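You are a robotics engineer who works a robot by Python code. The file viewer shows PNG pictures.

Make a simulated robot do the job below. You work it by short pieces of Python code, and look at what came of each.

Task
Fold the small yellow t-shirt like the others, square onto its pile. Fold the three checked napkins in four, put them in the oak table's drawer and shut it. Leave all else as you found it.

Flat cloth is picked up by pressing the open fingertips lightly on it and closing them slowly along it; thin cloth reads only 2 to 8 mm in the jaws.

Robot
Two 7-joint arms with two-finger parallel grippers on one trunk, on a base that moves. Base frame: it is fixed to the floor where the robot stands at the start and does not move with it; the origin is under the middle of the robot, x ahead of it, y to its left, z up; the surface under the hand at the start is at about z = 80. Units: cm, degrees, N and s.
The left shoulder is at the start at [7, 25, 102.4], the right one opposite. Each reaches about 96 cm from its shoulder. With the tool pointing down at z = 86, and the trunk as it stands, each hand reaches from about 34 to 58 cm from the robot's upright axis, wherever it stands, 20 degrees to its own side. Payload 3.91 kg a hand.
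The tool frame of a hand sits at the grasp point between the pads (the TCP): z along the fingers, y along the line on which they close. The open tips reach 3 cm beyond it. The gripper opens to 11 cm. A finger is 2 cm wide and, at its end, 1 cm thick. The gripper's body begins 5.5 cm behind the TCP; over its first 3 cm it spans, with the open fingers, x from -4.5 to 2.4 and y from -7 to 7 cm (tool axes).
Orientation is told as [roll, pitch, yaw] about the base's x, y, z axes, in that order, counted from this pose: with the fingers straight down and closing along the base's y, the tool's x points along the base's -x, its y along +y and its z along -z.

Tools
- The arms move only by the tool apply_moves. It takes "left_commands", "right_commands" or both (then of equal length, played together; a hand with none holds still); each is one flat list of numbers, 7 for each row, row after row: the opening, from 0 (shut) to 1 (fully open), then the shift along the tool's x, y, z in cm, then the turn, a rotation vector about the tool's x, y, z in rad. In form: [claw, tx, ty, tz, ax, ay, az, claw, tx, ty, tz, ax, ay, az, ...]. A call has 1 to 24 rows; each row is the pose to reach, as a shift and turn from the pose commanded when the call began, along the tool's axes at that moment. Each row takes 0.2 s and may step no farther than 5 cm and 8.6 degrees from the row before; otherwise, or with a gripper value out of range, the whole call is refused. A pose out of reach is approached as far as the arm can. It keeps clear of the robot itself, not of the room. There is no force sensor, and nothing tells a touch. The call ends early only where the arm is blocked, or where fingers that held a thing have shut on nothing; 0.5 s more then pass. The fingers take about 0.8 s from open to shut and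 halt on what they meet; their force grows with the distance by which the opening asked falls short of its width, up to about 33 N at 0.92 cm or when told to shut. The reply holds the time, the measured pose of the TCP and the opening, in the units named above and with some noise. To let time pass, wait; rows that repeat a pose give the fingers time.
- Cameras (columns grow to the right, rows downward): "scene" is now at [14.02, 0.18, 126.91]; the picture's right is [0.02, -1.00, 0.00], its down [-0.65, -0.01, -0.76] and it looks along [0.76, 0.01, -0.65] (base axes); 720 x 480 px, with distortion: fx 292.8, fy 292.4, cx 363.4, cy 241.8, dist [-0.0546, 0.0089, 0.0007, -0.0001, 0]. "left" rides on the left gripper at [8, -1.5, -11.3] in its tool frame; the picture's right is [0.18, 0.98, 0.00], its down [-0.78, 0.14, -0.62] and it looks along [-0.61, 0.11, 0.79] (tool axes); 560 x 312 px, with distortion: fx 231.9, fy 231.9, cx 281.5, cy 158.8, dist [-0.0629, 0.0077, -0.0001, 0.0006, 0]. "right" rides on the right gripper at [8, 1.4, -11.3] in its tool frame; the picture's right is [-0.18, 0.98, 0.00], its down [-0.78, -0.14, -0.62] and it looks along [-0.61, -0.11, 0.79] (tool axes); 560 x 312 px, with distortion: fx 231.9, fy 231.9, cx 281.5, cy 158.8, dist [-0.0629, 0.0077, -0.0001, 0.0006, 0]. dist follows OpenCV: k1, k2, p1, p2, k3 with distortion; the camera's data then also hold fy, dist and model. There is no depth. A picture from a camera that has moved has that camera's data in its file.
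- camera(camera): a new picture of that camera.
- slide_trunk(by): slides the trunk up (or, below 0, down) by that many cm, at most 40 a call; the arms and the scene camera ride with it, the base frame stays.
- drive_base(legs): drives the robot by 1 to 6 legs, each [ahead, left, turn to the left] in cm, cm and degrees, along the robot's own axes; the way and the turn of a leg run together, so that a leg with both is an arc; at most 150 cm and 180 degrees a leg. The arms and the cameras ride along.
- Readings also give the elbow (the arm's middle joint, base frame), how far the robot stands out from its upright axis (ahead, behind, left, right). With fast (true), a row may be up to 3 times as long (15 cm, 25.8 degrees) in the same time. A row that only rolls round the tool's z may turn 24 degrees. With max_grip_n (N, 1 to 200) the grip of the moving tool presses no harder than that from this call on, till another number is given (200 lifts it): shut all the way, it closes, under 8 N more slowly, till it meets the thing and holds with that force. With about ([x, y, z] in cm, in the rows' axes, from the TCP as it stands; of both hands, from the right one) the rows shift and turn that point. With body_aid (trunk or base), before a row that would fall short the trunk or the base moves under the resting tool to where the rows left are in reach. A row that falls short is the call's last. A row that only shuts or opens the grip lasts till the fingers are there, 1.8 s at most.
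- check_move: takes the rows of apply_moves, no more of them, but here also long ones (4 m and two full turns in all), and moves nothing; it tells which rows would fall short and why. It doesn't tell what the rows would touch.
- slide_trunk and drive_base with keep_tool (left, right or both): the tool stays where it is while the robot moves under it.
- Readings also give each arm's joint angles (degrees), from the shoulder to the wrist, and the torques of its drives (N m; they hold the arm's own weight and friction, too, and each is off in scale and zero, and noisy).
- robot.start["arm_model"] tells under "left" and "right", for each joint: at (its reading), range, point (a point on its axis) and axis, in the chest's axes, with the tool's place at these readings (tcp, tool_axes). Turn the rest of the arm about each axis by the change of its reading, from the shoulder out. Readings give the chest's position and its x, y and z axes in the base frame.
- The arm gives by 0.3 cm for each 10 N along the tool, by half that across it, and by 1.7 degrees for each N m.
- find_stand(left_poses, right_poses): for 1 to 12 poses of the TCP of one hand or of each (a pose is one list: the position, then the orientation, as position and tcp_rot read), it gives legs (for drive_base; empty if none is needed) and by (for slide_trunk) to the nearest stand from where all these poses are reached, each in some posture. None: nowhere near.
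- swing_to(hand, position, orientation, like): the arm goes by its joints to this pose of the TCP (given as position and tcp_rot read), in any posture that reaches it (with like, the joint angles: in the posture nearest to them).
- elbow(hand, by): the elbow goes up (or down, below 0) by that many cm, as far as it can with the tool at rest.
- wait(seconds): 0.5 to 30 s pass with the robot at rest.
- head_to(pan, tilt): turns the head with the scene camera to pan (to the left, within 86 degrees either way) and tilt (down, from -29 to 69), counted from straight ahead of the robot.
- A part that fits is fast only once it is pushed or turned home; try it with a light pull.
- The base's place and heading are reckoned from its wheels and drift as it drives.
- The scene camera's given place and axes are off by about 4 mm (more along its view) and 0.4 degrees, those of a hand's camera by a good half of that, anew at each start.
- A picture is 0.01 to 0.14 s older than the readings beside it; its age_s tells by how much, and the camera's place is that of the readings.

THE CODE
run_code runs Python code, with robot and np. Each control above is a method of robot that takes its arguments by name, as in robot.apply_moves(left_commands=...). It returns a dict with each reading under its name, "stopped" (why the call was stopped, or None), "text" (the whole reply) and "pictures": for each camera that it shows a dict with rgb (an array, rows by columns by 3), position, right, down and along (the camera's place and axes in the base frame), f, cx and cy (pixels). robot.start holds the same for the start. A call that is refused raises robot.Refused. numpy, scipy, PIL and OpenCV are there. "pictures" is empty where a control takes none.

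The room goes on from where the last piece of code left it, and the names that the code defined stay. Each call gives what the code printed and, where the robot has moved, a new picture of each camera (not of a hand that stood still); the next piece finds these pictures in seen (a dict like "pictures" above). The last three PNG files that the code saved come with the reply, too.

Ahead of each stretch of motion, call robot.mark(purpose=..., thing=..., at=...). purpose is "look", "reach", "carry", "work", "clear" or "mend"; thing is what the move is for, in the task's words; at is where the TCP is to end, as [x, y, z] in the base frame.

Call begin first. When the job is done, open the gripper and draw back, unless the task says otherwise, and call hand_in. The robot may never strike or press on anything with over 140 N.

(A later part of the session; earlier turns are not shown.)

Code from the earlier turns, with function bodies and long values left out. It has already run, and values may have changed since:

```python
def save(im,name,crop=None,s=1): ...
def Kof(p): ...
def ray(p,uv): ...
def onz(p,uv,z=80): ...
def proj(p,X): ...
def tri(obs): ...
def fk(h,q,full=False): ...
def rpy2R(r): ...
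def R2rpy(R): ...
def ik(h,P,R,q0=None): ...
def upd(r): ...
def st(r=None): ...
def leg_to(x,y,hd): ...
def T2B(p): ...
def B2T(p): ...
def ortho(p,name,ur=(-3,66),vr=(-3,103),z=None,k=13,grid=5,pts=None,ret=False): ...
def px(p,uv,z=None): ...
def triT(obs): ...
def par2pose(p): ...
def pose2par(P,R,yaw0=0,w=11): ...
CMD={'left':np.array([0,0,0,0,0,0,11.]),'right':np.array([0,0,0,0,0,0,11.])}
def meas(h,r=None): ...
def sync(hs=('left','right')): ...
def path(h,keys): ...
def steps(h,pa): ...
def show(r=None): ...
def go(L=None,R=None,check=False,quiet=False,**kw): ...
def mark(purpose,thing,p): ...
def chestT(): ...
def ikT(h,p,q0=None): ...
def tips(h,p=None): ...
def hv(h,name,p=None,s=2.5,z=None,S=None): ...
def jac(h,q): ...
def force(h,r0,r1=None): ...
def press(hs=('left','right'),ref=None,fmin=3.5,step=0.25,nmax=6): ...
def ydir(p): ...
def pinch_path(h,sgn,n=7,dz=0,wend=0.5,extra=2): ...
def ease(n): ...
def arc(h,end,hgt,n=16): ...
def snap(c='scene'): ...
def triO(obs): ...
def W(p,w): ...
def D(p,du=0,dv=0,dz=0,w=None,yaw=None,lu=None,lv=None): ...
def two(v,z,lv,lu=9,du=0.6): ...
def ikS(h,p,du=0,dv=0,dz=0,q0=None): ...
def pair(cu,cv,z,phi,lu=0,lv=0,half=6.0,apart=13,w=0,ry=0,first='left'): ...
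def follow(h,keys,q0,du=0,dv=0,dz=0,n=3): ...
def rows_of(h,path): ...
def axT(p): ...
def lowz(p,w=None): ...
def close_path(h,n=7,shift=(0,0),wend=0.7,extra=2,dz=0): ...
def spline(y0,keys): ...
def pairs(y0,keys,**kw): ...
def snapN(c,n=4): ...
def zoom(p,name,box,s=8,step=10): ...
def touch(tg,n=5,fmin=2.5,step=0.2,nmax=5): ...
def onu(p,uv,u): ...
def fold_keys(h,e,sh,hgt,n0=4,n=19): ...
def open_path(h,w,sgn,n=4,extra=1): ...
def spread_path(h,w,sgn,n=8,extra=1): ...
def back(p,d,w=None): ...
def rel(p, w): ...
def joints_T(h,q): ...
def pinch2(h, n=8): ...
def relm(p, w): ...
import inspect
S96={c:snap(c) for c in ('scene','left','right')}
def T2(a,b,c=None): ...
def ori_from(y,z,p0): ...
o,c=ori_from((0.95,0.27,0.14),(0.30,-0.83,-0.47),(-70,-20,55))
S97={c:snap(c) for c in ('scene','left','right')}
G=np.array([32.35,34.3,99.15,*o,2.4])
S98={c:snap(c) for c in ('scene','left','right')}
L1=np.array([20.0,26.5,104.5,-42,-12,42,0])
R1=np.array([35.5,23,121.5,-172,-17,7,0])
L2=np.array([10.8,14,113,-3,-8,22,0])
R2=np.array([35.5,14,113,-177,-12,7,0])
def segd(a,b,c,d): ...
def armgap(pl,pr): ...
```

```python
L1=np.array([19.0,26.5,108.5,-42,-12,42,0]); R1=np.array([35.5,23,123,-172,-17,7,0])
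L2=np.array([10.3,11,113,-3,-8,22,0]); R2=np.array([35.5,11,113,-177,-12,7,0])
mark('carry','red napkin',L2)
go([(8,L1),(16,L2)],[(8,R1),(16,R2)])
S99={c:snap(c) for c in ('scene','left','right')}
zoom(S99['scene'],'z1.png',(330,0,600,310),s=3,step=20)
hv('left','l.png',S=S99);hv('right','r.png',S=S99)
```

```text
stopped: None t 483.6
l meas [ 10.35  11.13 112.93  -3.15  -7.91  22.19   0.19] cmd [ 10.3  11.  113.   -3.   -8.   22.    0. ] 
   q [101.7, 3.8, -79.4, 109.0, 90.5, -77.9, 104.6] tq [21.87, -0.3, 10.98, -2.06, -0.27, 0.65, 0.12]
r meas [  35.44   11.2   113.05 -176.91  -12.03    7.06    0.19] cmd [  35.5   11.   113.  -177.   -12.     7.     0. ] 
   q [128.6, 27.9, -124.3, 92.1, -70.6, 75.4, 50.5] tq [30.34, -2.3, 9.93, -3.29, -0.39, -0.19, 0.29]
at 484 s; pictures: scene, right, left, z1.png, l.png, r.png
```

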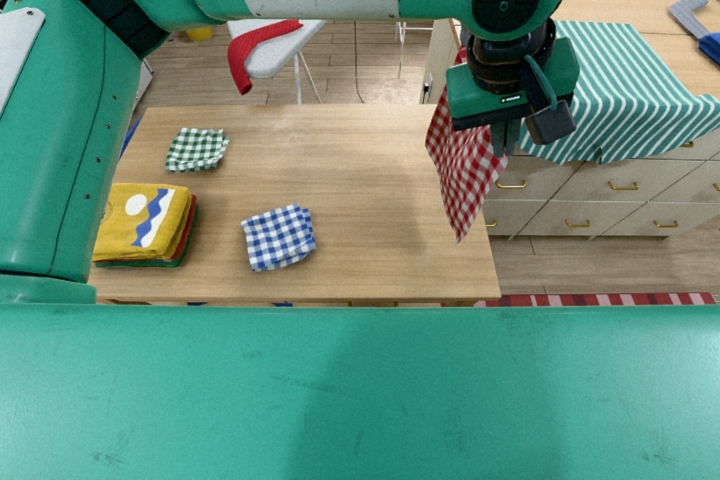

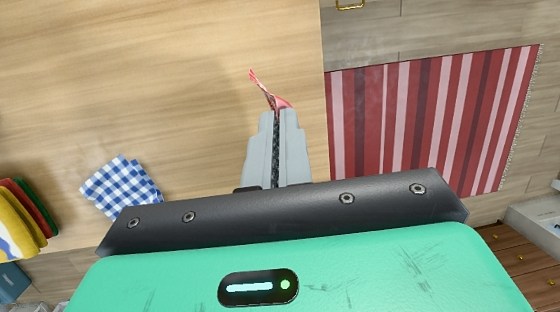

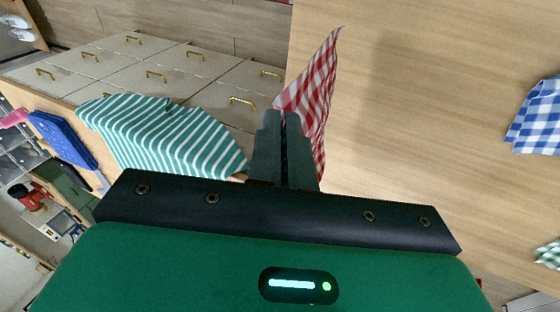

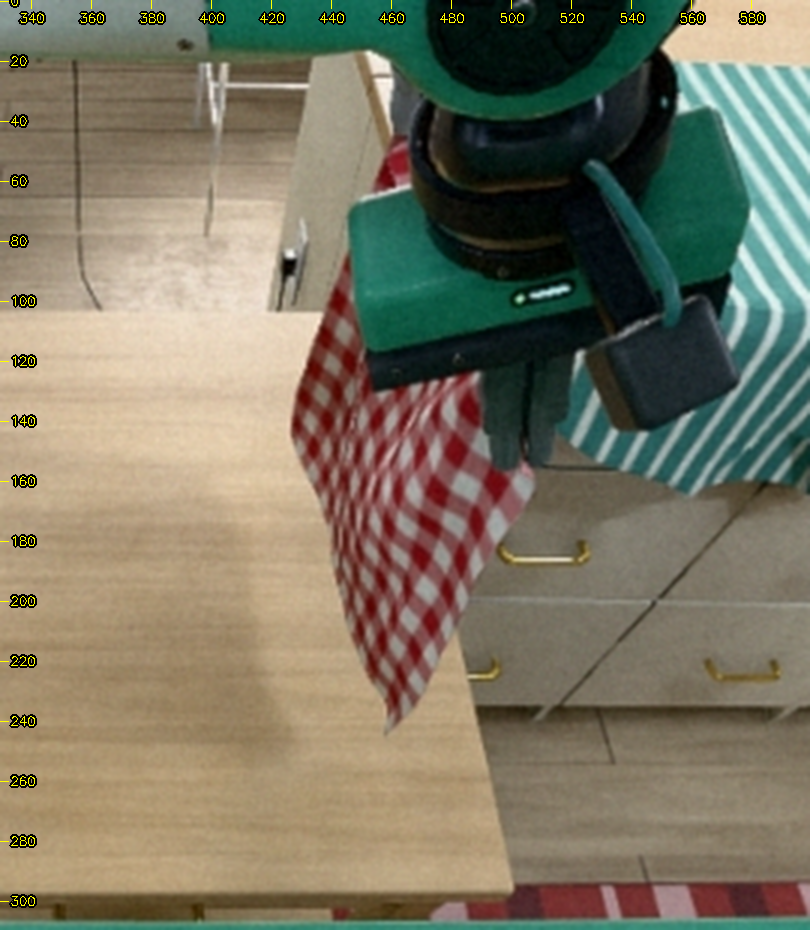

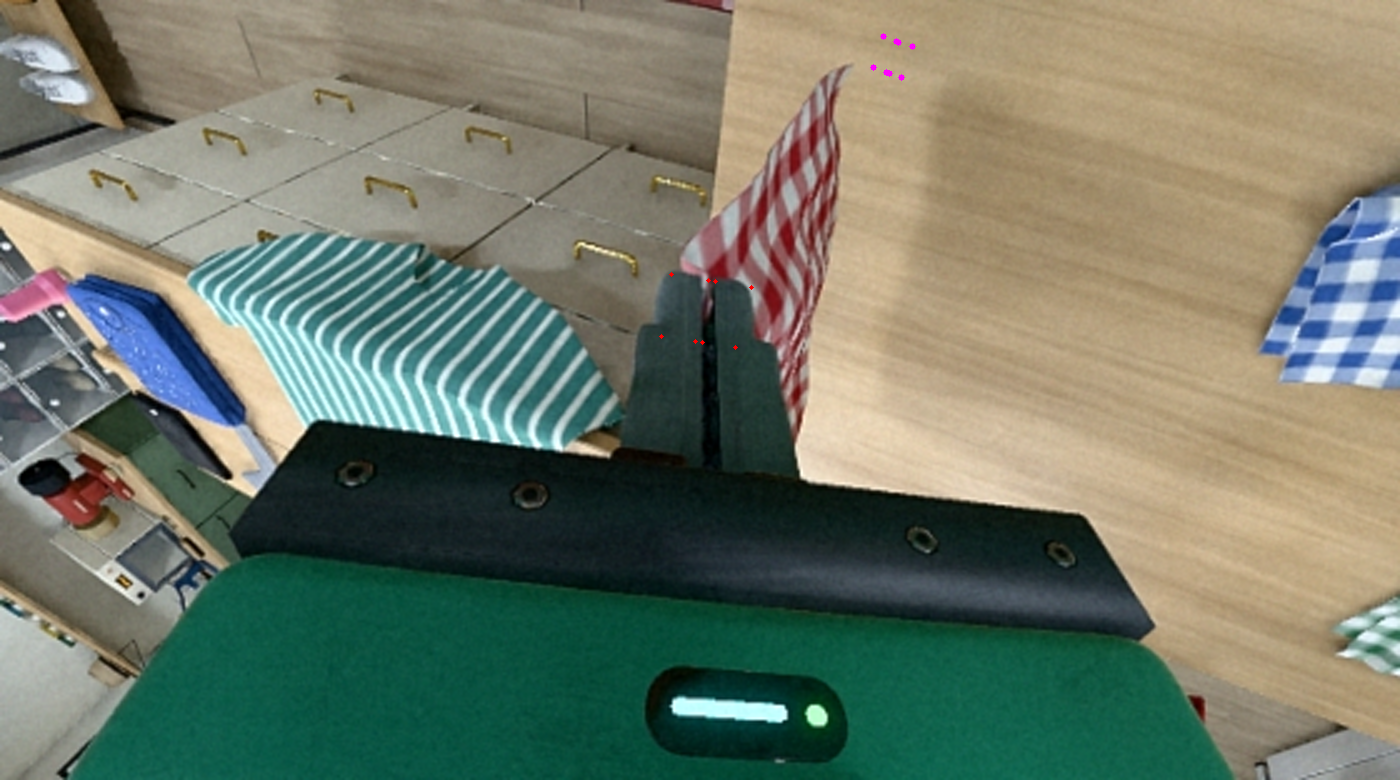

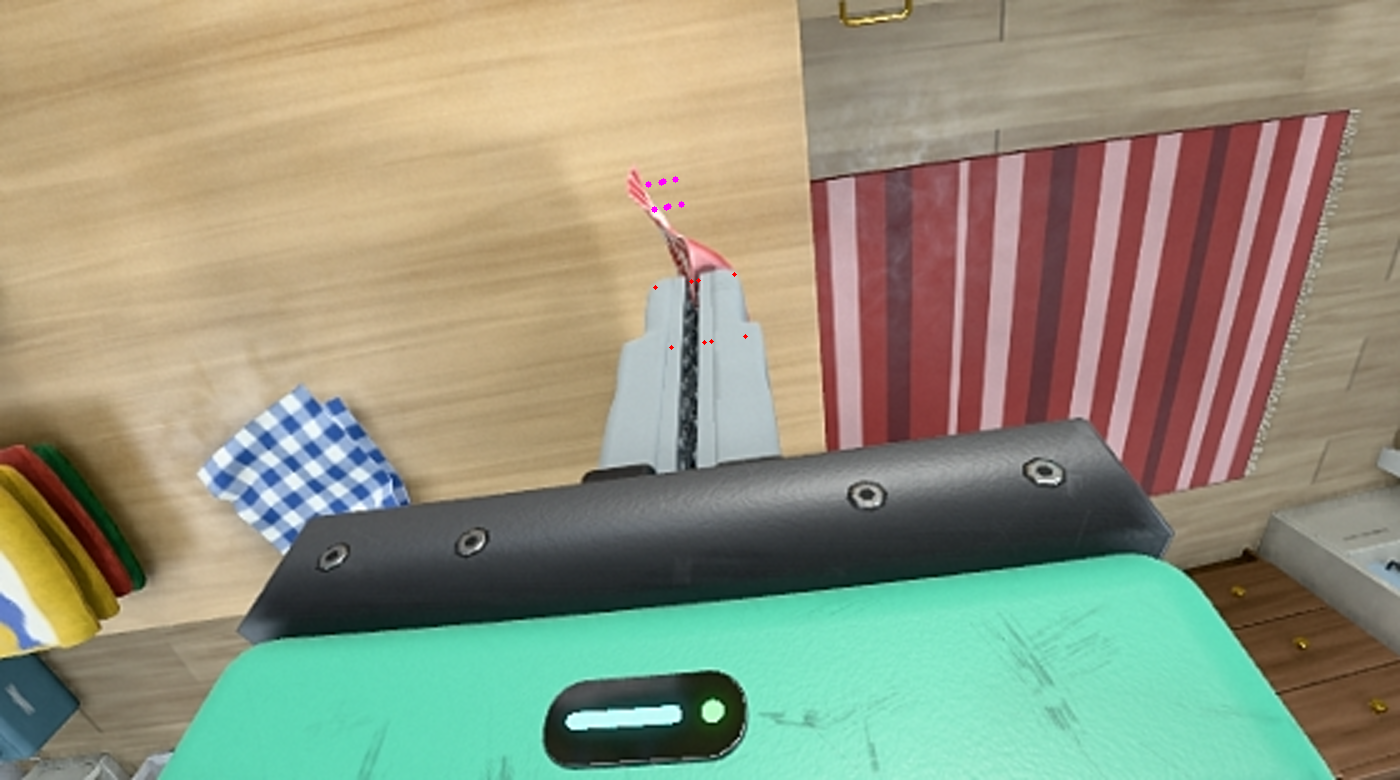

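```python
S=S99
print(triT([(S['scene'],(458.5,244)),(S['left'],(341,26))]), triT([(S['scene'],(427,143)),(S['right'],(253,67))]))
def LR(v,z,lvL,lvR,gap=25.9,uc=22.9,luL=-8,luR=-12,dzR=0):
    return np.array([uc-gap/2,v,z,-3,luL,lvL,0]),np.array([uc+gap/2,v,z+dzR,-177,luR,lvR,0])
K=[(4,LR(4.5,110.8,22,7)),(6,LR(4.5,109.6,22,8)),(9,LR(9,107,24,12)),(13,LR(17.5,100.5,27,18)),(17,LR(26,92,30,25)),(21,LR(33,84.2,33,31)),(24,LR(35.3,81.6,35,33,dzR=-0.3))]
go([(i,k[0]) for i,k in K],[(i,k[1]) for i,k in K],check=True)
for i,k in K: print(armgap(*k))
```

```text
(array([ 9.65,  9.68, 87.41]), array([0.08, 0.08])) (array([38.16, 13.2 , 87.84]), array([0.12, 0.12]))
{'left': array([3.1, 0.8]), 'right': array([3.2, 1.8])} every row is in reach
((np.float64(21.2), 5, 4), array([ 16.,  49., 127.]), array([  4., -17., 139.]))
((np.float64(21.0), 5, 4), array([ 16.,  49., 126.]), array([  4., -17., 139.]))
((np.float64(21.6), 5, 4), array([ 16.,  54., 124.]), array([  7., -12., 139.]))
((np.float64(23.2), 5, 4), array([ 16.,  64., 119.]), array([ 12.,  -3., 137.]))
((np.float64(23.6), 5, 4), array([ 11.,  74., 113.]), array([ 15.,   8., 131.]))
((np.float64(22.0), 5, 4), array([  4.,  81., 109.]), array([ 15.,  17., 122.]))
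((np.float64(22.1), 5, 4), array([  2.,  83., 108.]), array([ 14.,  20., 117.]))
at 485 s; pictures: scene
```

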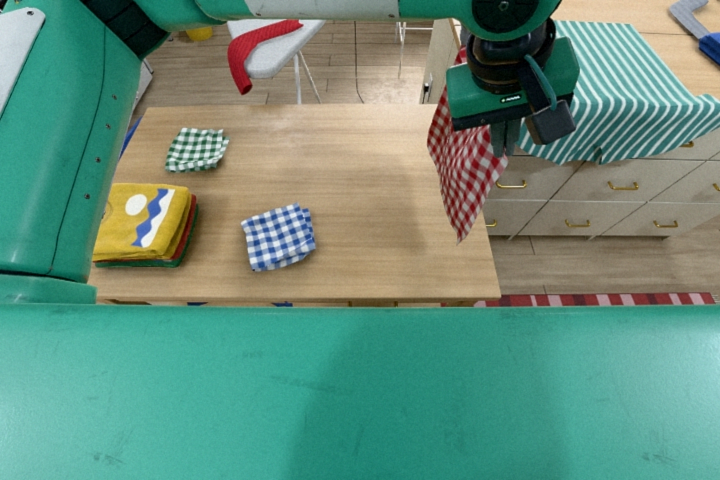

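```python
K=[(4,LR(4.8,110.3,22,7)),(5,LR(5.2,109.3,22,8)),(7,LR(8.2,106.6,23,10)),(9,LR(12.2,103.6,24,13)),(13,LR(19.5,97.5,27,19)),(17,LR(26.5,90,30,25)),(21,LR(32.3,83.8,33,31)),(24,LR(34.6,81.6,35,33,dzR=-0.3))]
mark('carry','red napkin',K[-1][1][0])
go([(i,k[0]) for i,k in K],[(i,k[1]) for i,k in K])
S100={c:snap(c) for c in ('scene','left','right')}
ortho(S100['scene'],'o.png',ur=(0,50),vr=(-3,60),k=18)
hv('left','l.png',S=S100);hv('right','r.png',S=S100)
```

```text
stopped: None t 490.6
l meas [10.01 34.76 81.55 -3.2  -7.85 34.88  0.19] cmd [ 9.95 34.6  81.6  -3.   -8.   35.    0.  ] 
   q [71.3, 47.1, -107.5, 128.4, 50.2, -39.9, 89.5] tq [16.32, 0.61, 8.53, 3.95, -0.31, 0.99, 0.1]
r meas [  35.79   34.81   81.34 -176.91  -12.18   32.94    0.19] cmd [  35.85   34.6    81.3  -177.    -12.     33.      0.  ] 
   q [83.8, -16.0, -120.2, 49.3, -100.1, 90.3, 66.3] tq [35.65, -0.91, 7.38, -0.67, -0.57, 0.45, 0.3]
at 491 s; pictures: scene, right, left, o.png, l.png, r.png
```

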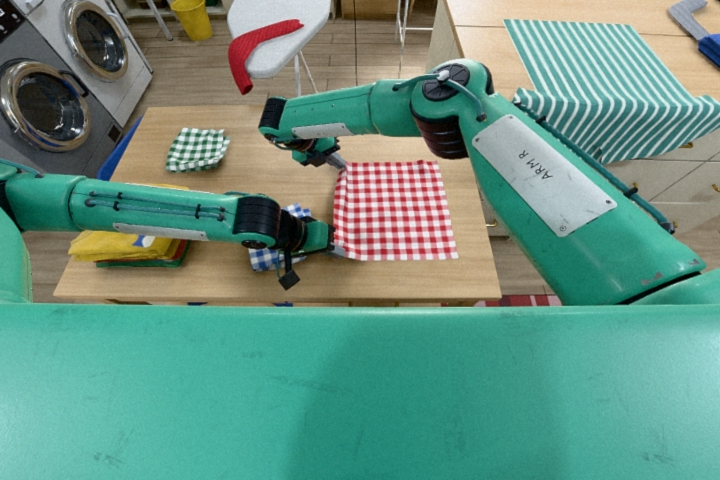

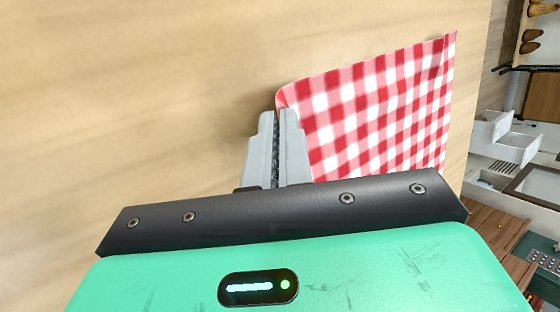

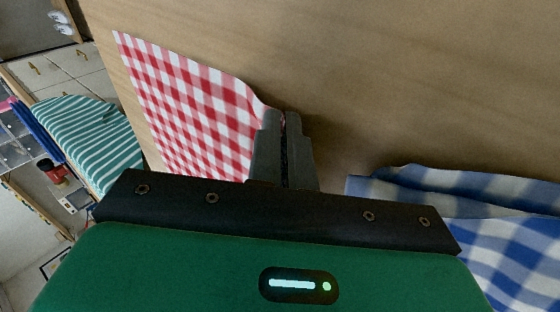

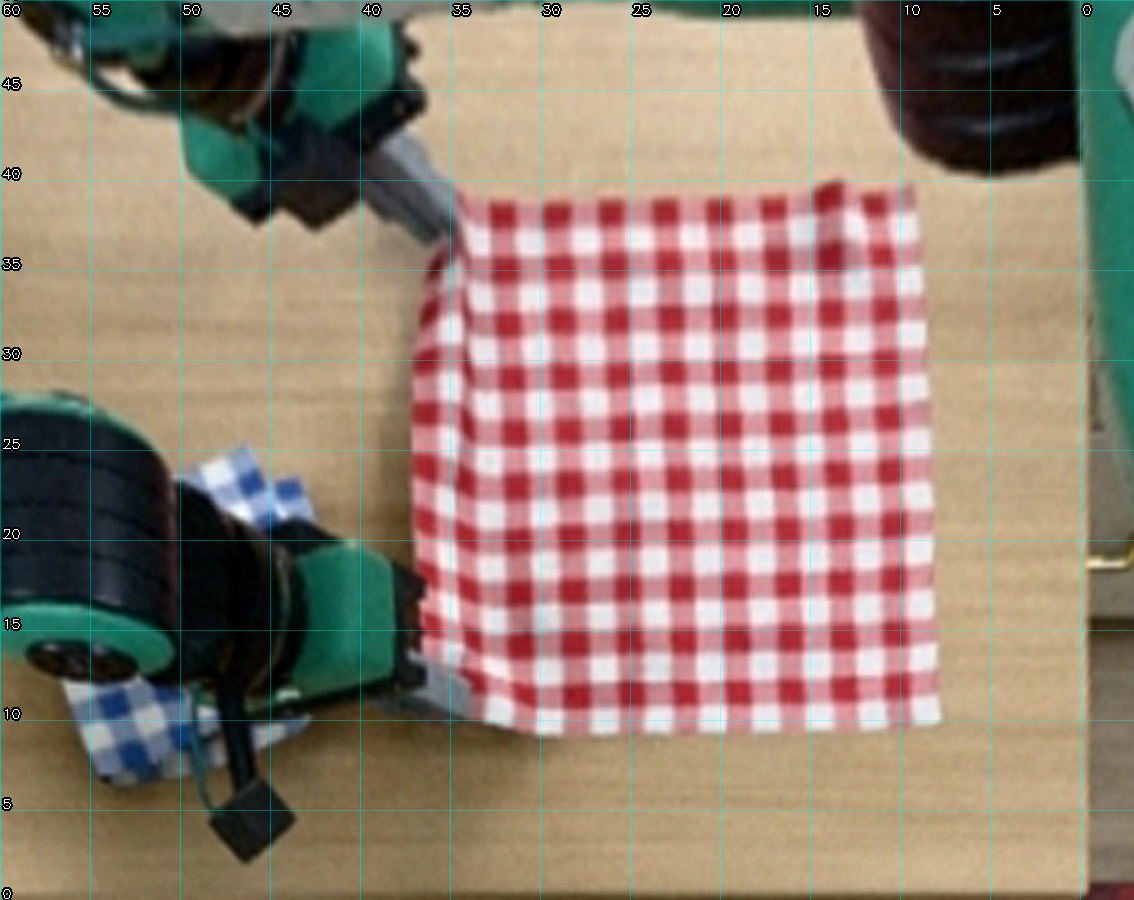

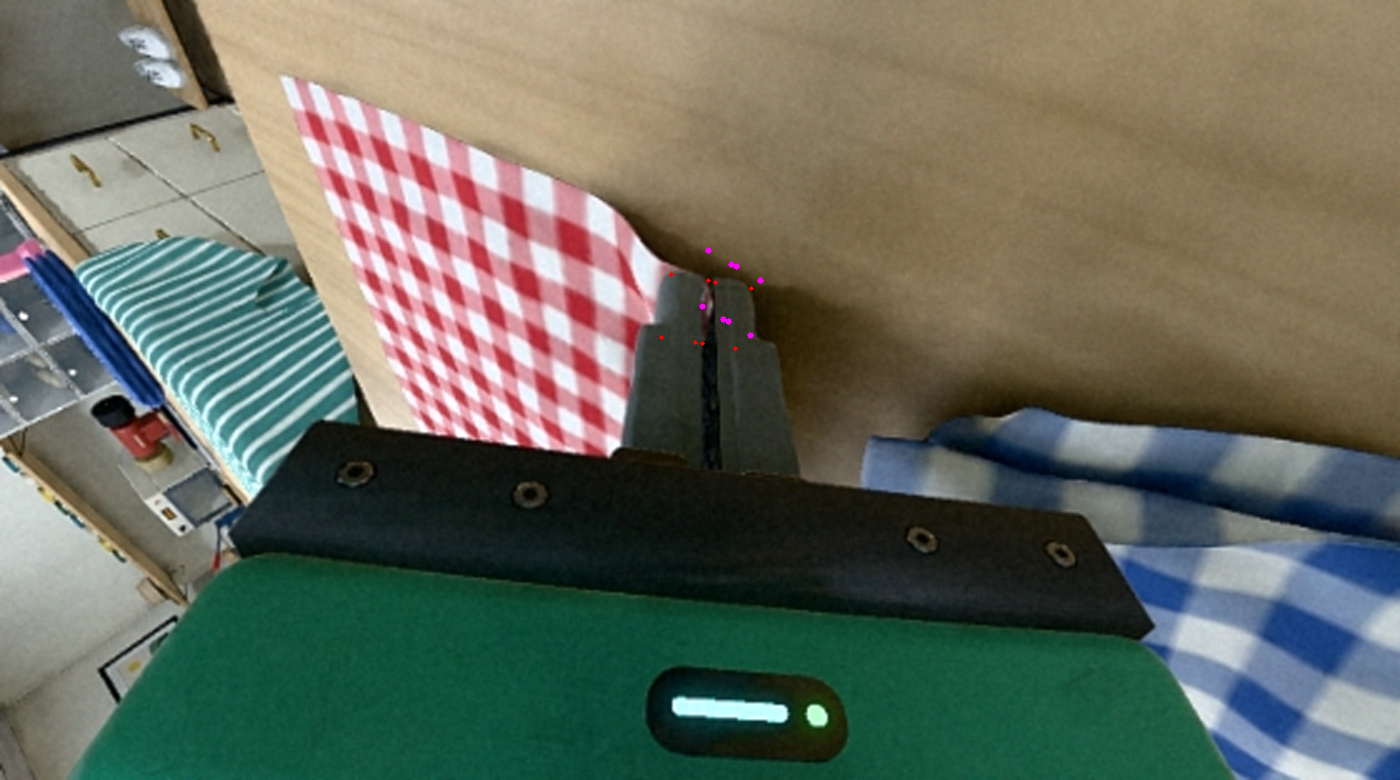

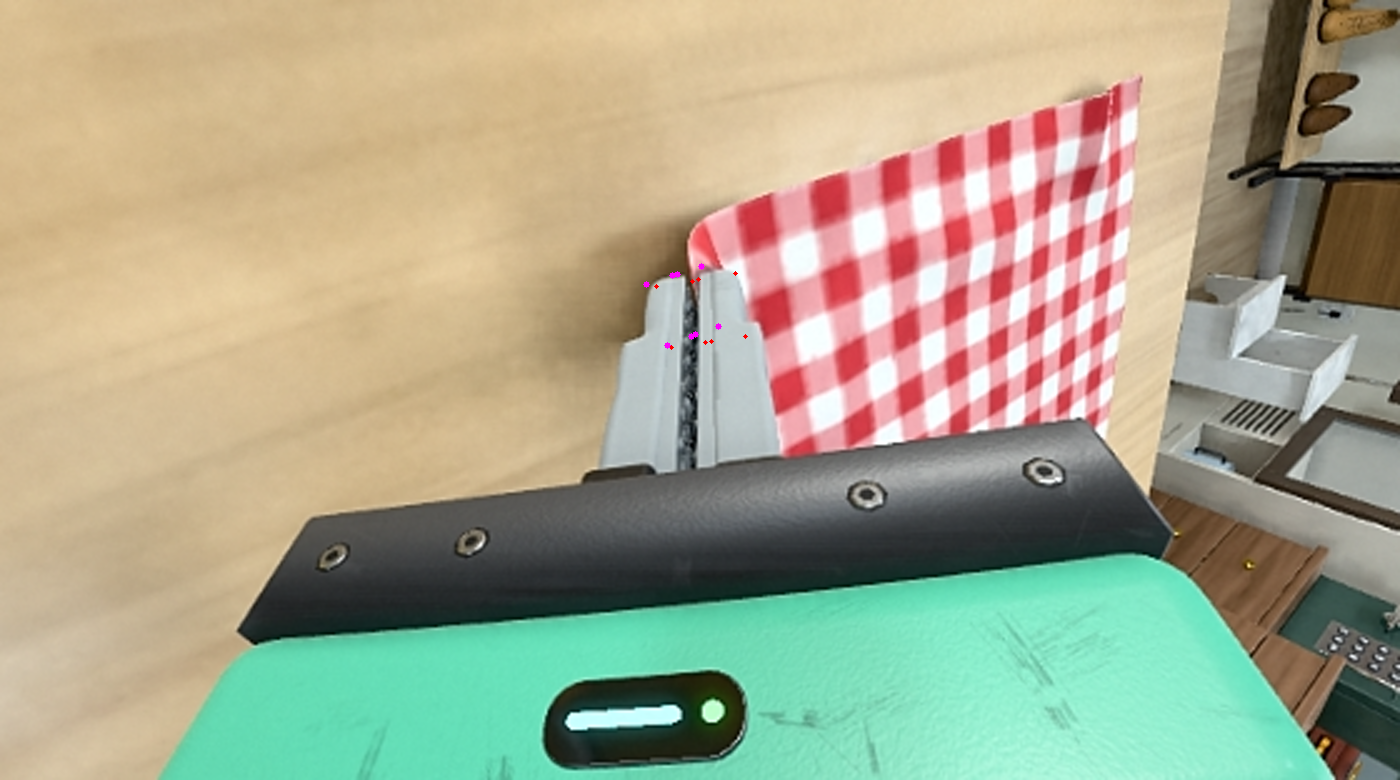

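```python
pl=CMD['left'].copy();pr=CMD['right'].copy()
a1=relm(pl,1.8);b1=rel(D(pr,du=0.6,dv=0.4),1.8)
a2=back(a1,3.2);b2=back(D(b1,du=0.6),3.2)
a3=np.array([17,35.5,90.5,-45,-3,16,3]);b3=np.array([33,27,91,-135,-8,12,3])
a4=np.array([23.5,33.5,88.5,-88,0,3,3.5]);b4=np.array([23.8,12.5,88.5,-88,0,-3,3.5])
print(a1,b1,a2,b2)
mark('clear','red napkin',a2)
go([(3,a1),(6,a2)],[(3,b1),(6,b2)],check=True)
go([(3,a1),(6,a2),(8,D(a2,dz=3,dv=0.5,yaw=-12,lv=28))],[(3,b1),(6,b2),(8,D(b2,dz=3,yaw=-168,lv=26))])
S101={c:snap(c) for c in ('scene','left','right')}
ortho(S101['scene'],'o.png',ur=(0,50),vr=(-3,60),k=18)
hv('left','l.png',S=S101);hv('right','r.png',S=S101)
```

```text
[ 9.87 33.86 82.11 -3.   -8.   35.    1.8 ] [  36.44   34.25   81.8  -177.    -12.     33.      1.8 ] [ 9.45 35.69 84.7  -3.   -8.   35.    1.8 ] [  36.41   35.98   84.41 -177.    -12.     33.      1.8 ]
{'left': array([1.5, 0. ]), 'right': array([1.5, 0. ])} every row is in reach
stopped: None t 493.3
l meas [  9.49  36.23  87.55 -11.83  -8.07  28.17   1.76] cmd [  9.45  36.19  87.7  -12.    -8.    28.     1.8 ] 
   q [82.6, 47.0, -108.1, 135.1, 58.2, -49.8, 84.3] tq [17.59, -0.44, 8.23, 1.83, -0.4, 1.01, 0.03]
r meas [  36.41   36.01   87.4  -168.08  -12.12   26.15    1.79] cmd [  36.41   35.98   87.41 -168.    -12.     26.      1.8 ] 
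   q [90.2, -11.8, -114.8, 56.7, -97.1, 89.4, 58.1] tq [37.05, 0.7, 8.11, -0.34, -0.43, 0.29, 0.24]
at 493 s; pictures: scene, right, left, o.png, l.png, r.png
```

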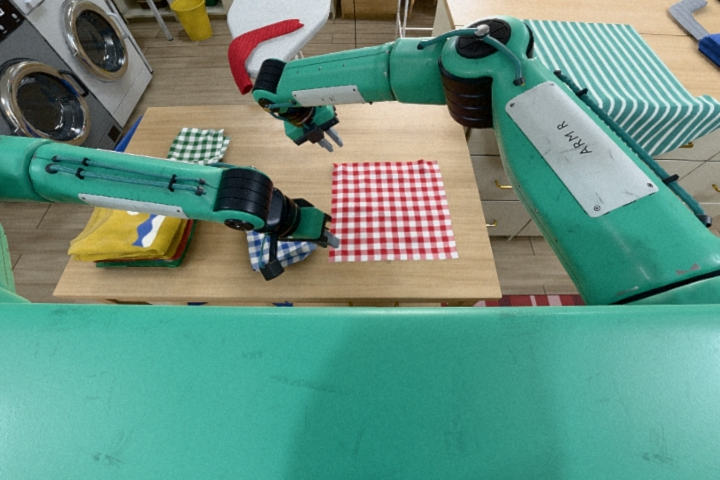

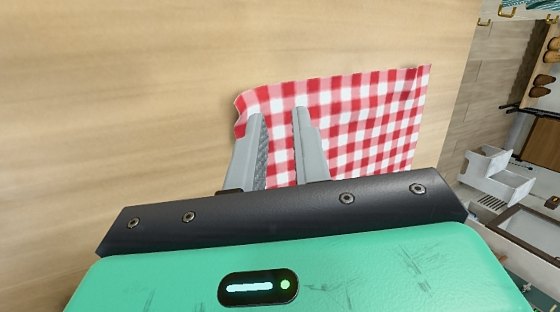

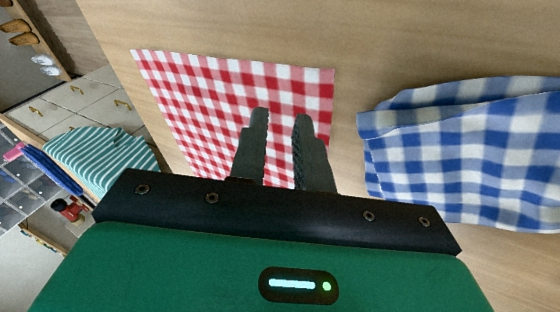

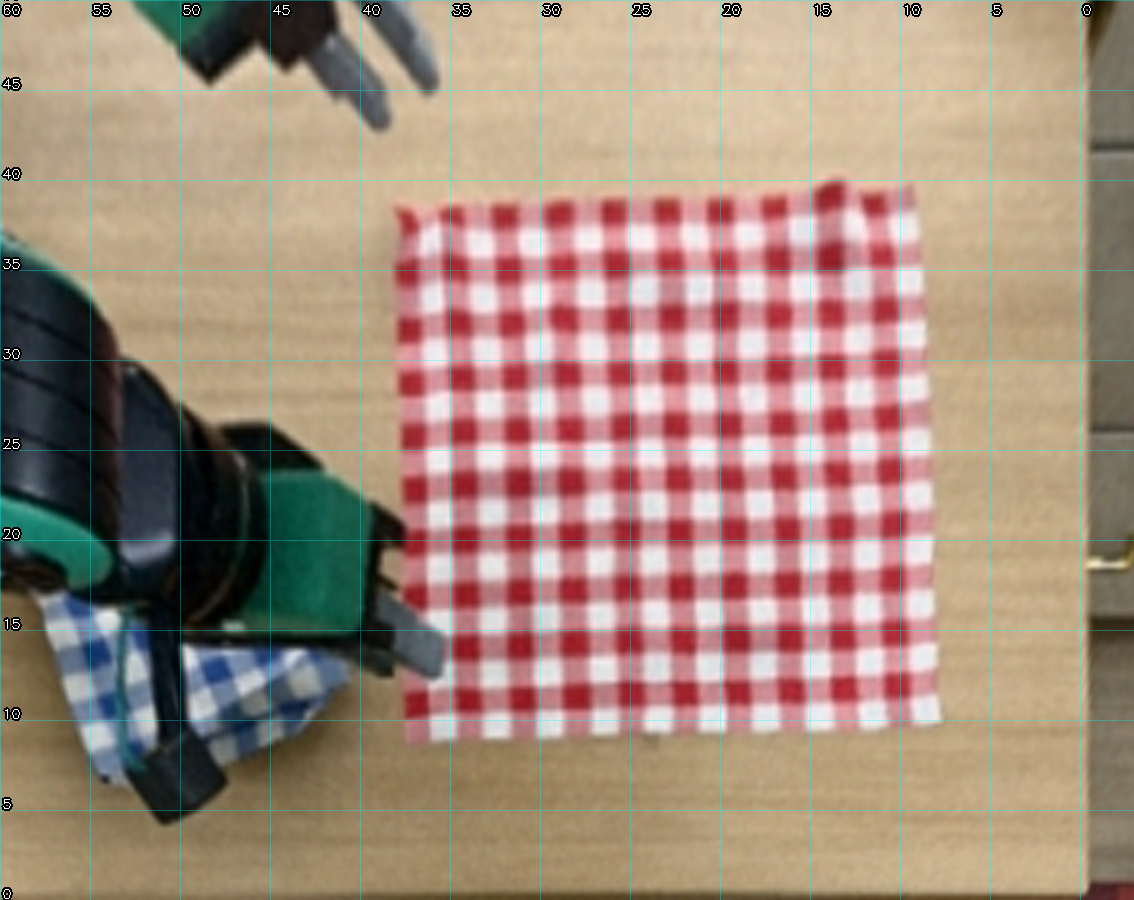

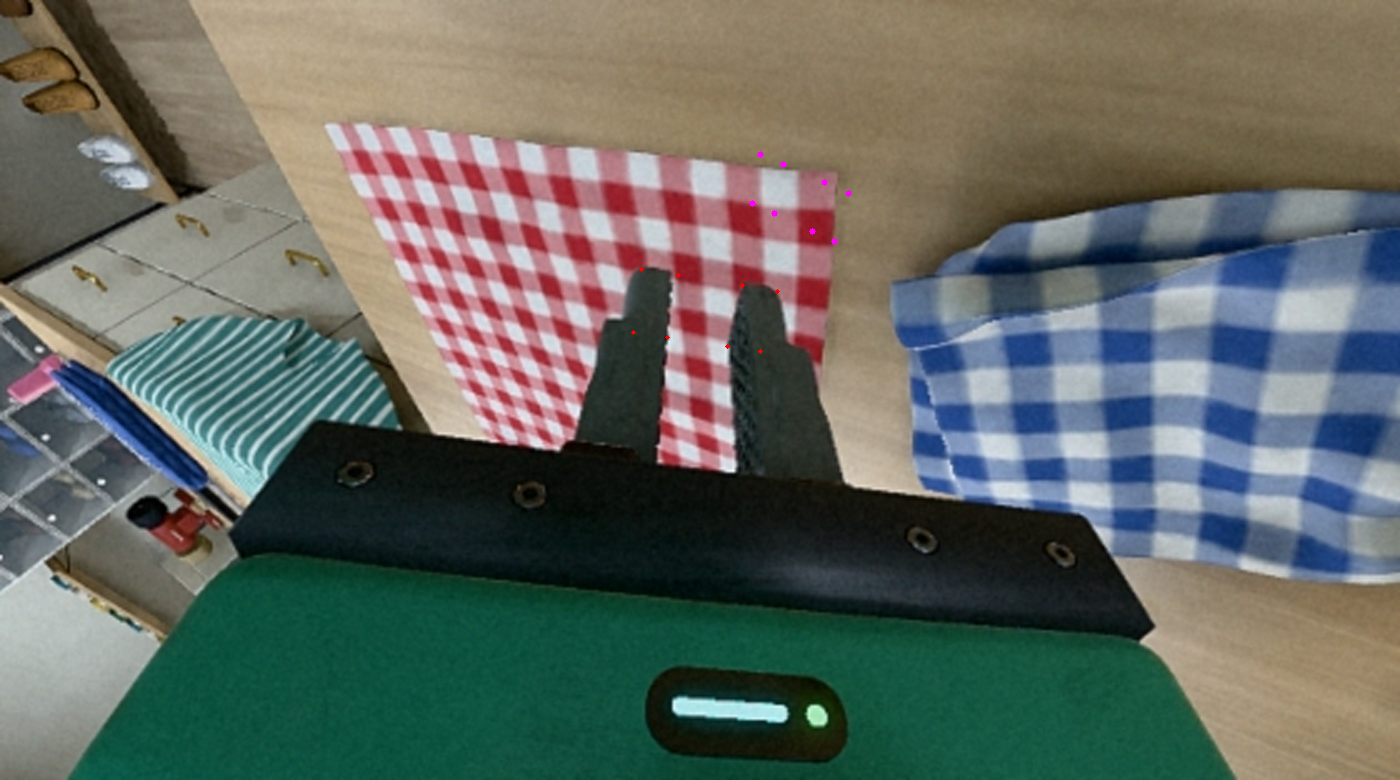

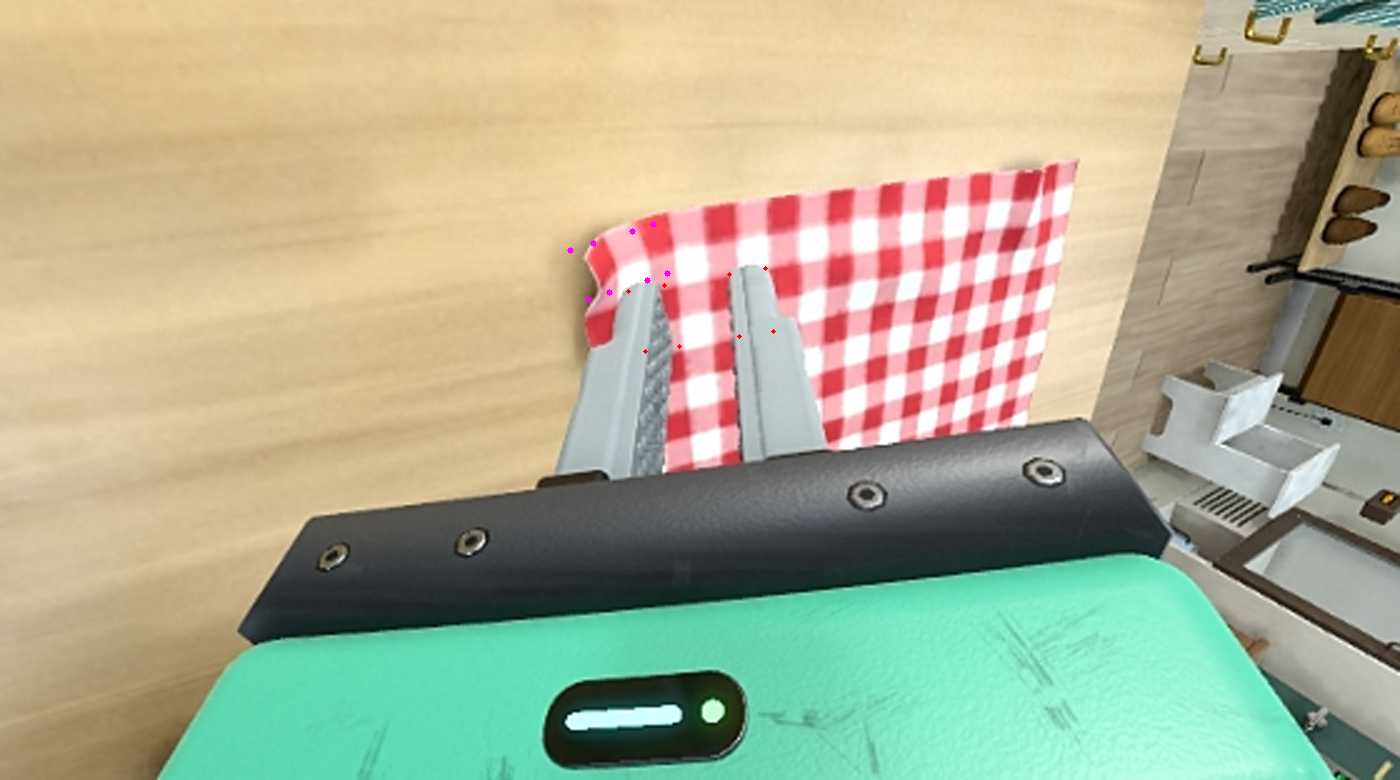

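```python
a3=np.array([13,35.5,89.5,-42,-4,15,2.8]);b3=np.array([32,22,89.5,-130,-7,11,2.8])
a4=np.array([23.1,33.9,85,-88,0,0,3.5]);b4=np.array([24.0,12.4,85,-88,0,0,3.5])
for t in np.linspace(0,1,5):
    print(armgap(CMD['left']*(1-t)+a3*t,CMD['right']*(1-t)+b3*t)[0],armgap(a3*(1-t)+a4*t,b3*(1-t)+b4*t)[0])
go([(7,a3),(15,a4)],[(7,b3),(14,b4),(15,b4)],check=True)
mark('reach','red napkin',a4)
go([(7,a3),(15,a4)],[(7,b3),(14,b4),(15,b4)])
S102={c:snap(c) for c in ('scene','left','right')}
hv('left','l.png',S=S102);hv('right','r.png',S=S102)
```

```text
(np.float64(22.8), 5, 4) (np.float64(22.5), 6, 6)
(np.float64(23.1), 5, 4) (np.float64(20.3), 7, 6)
(np.float64(22.7), 5, 4) (np.float64(20.0), 7, 6)
(np.float64(22.1), 5, 4) (np.float64(19.8), 6, 6)
(np.float64(22.5), 6, 6) (np.float64(21.4), 4, 4)
{'left': array([2., 8.]), 'right': array([2.9, 8.3])} every row is in reach
stopped: None t 497.4
l meas [ 23.08  34.09  84.98 -87.82  -0.     0.1    3.36] cmd [ 23.1  33.9  85.  -88.    0.    0.    3.5] 
   q [94.1, 21.1, -114.5, 101.5, 89.1, -66.5, -8.2] tq [26.05, -0.06, 9.95, -1.08, -0.16, 0.23, 0.09]
r meas [ 23.97  12.57  85.07 -87.92  -0.     0.1    3.49] cmd [ 24.   12.4  85.  -88.    0.    0.    3.5] 
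   q [92.9, 38.2, -113.2, 106.8, -94.5, 68.9, -22.8] tq [31.02, -0.43, 11.09, 1.59, 0.1, -0.08, 0.24]
at 497 s; pictures: scene, right, left, l.png, r.png
```

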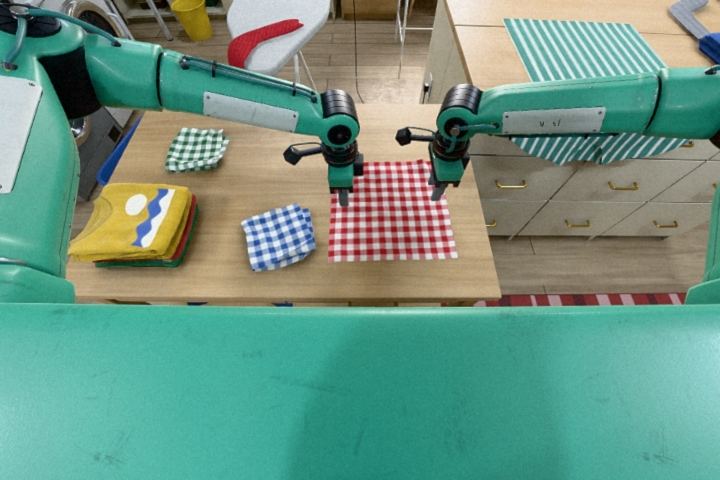

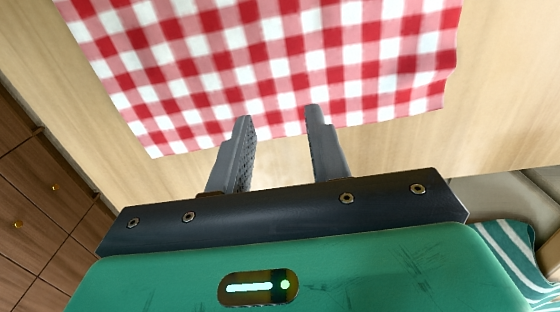

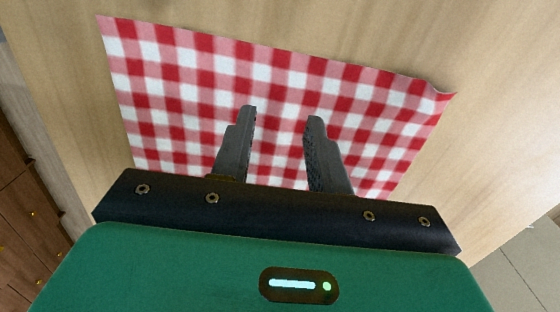

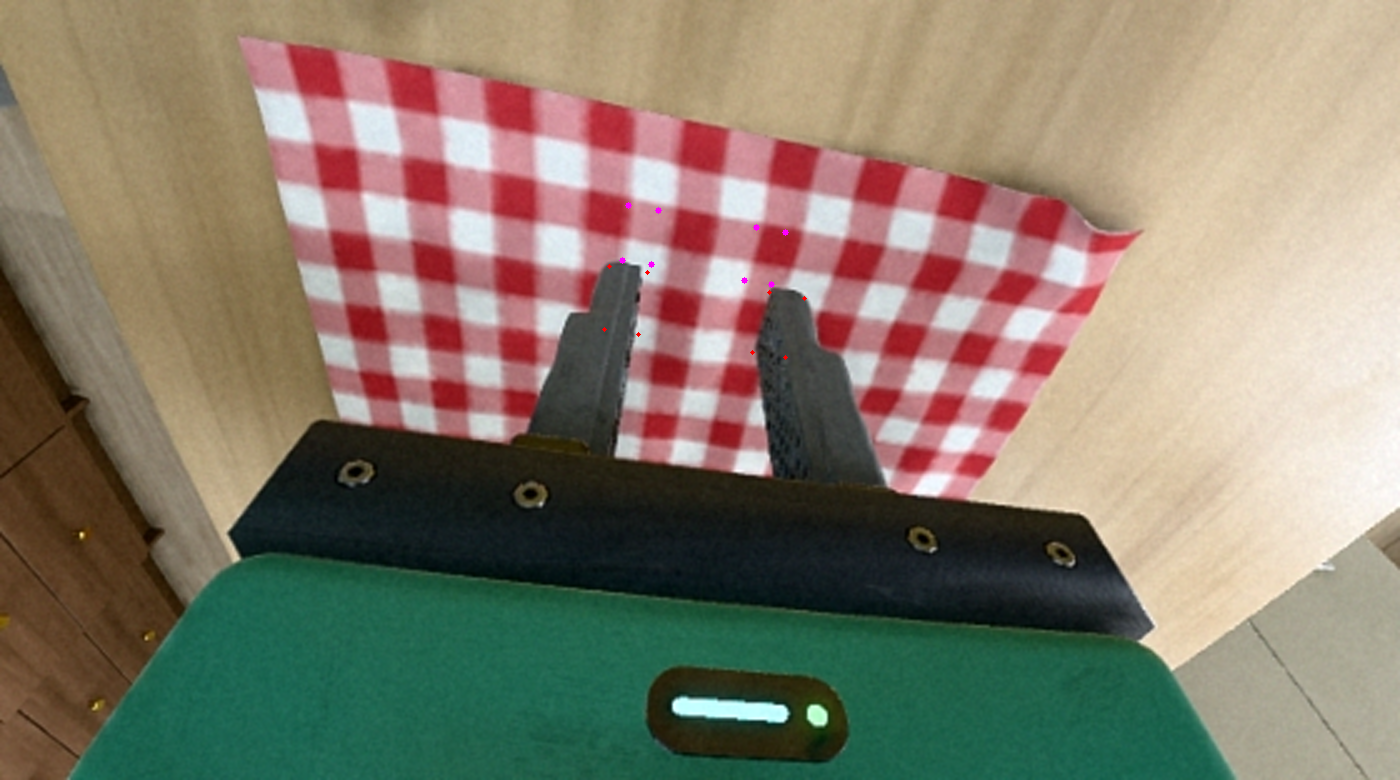

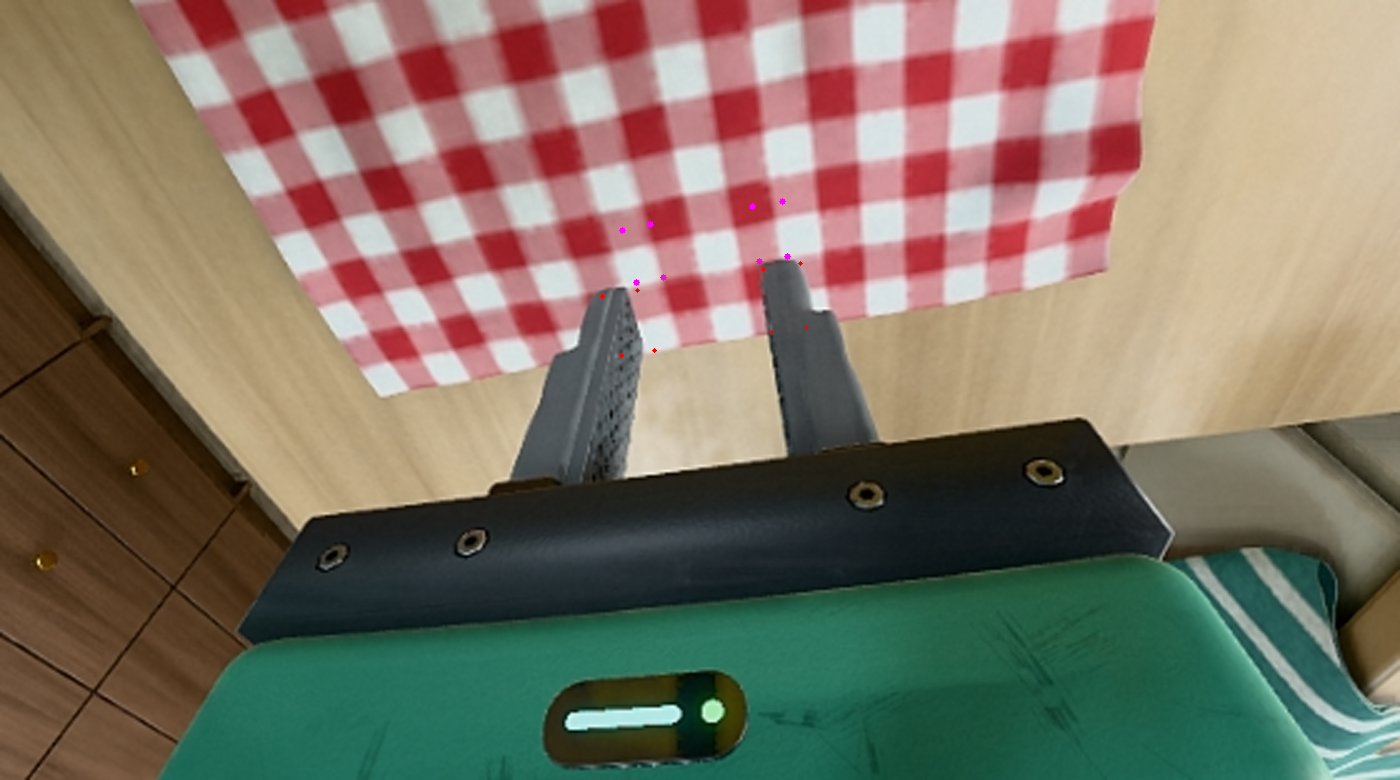

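```python
tg={'left':np.array([23.6,33.9,80.08,-88,0,0,3.5]),'right':np.array([23.75,12.4,79.7,-88,0,0,3.5])}
mark('reach','red napkin',tg['left'])
ref=touch(tg)
go(pinch2('left'),pinch2('right'))
S103={c:snap(c) for c in ('scene','left','right')}
hv('left','l.png',S=S103);hv('right','r.png',S=S103)
```

```text
left z 80.29 [2.25 0.67 6.8 ]
right z 79.91 [-0.15 -0.07  4.81]
stopped: None t 507.0
l meas [ 23.6   34.05  80.28 -87.92  -0.2   -0.01   0.19] cmd [ 23.6   33.9   80.15 -88.     0.     0.     0.  ] 
   q [90.4, 19.4, -117.1, 97.9, 85.9, -63.2, -8.7] tq [24.46, -0.52, 8.44, -0.68, -0.2, 0.29, -0.01]
r meas [ 23.69  12.55  79.91 -88.12   0.2    0.01   0.19] cmd [ 23.75  12.4   79.77 -88.     0.     0.     0.  ] 
   q [87.9, 36.9, -114.8, 104.1, -98.5, 65.3, -22.3] tq [29.82, 1.26, 9.97, 1.52, -0.11, -0.1, 0.17]
at 507 s; pictures: scene, right, left, l.png, r.png
```

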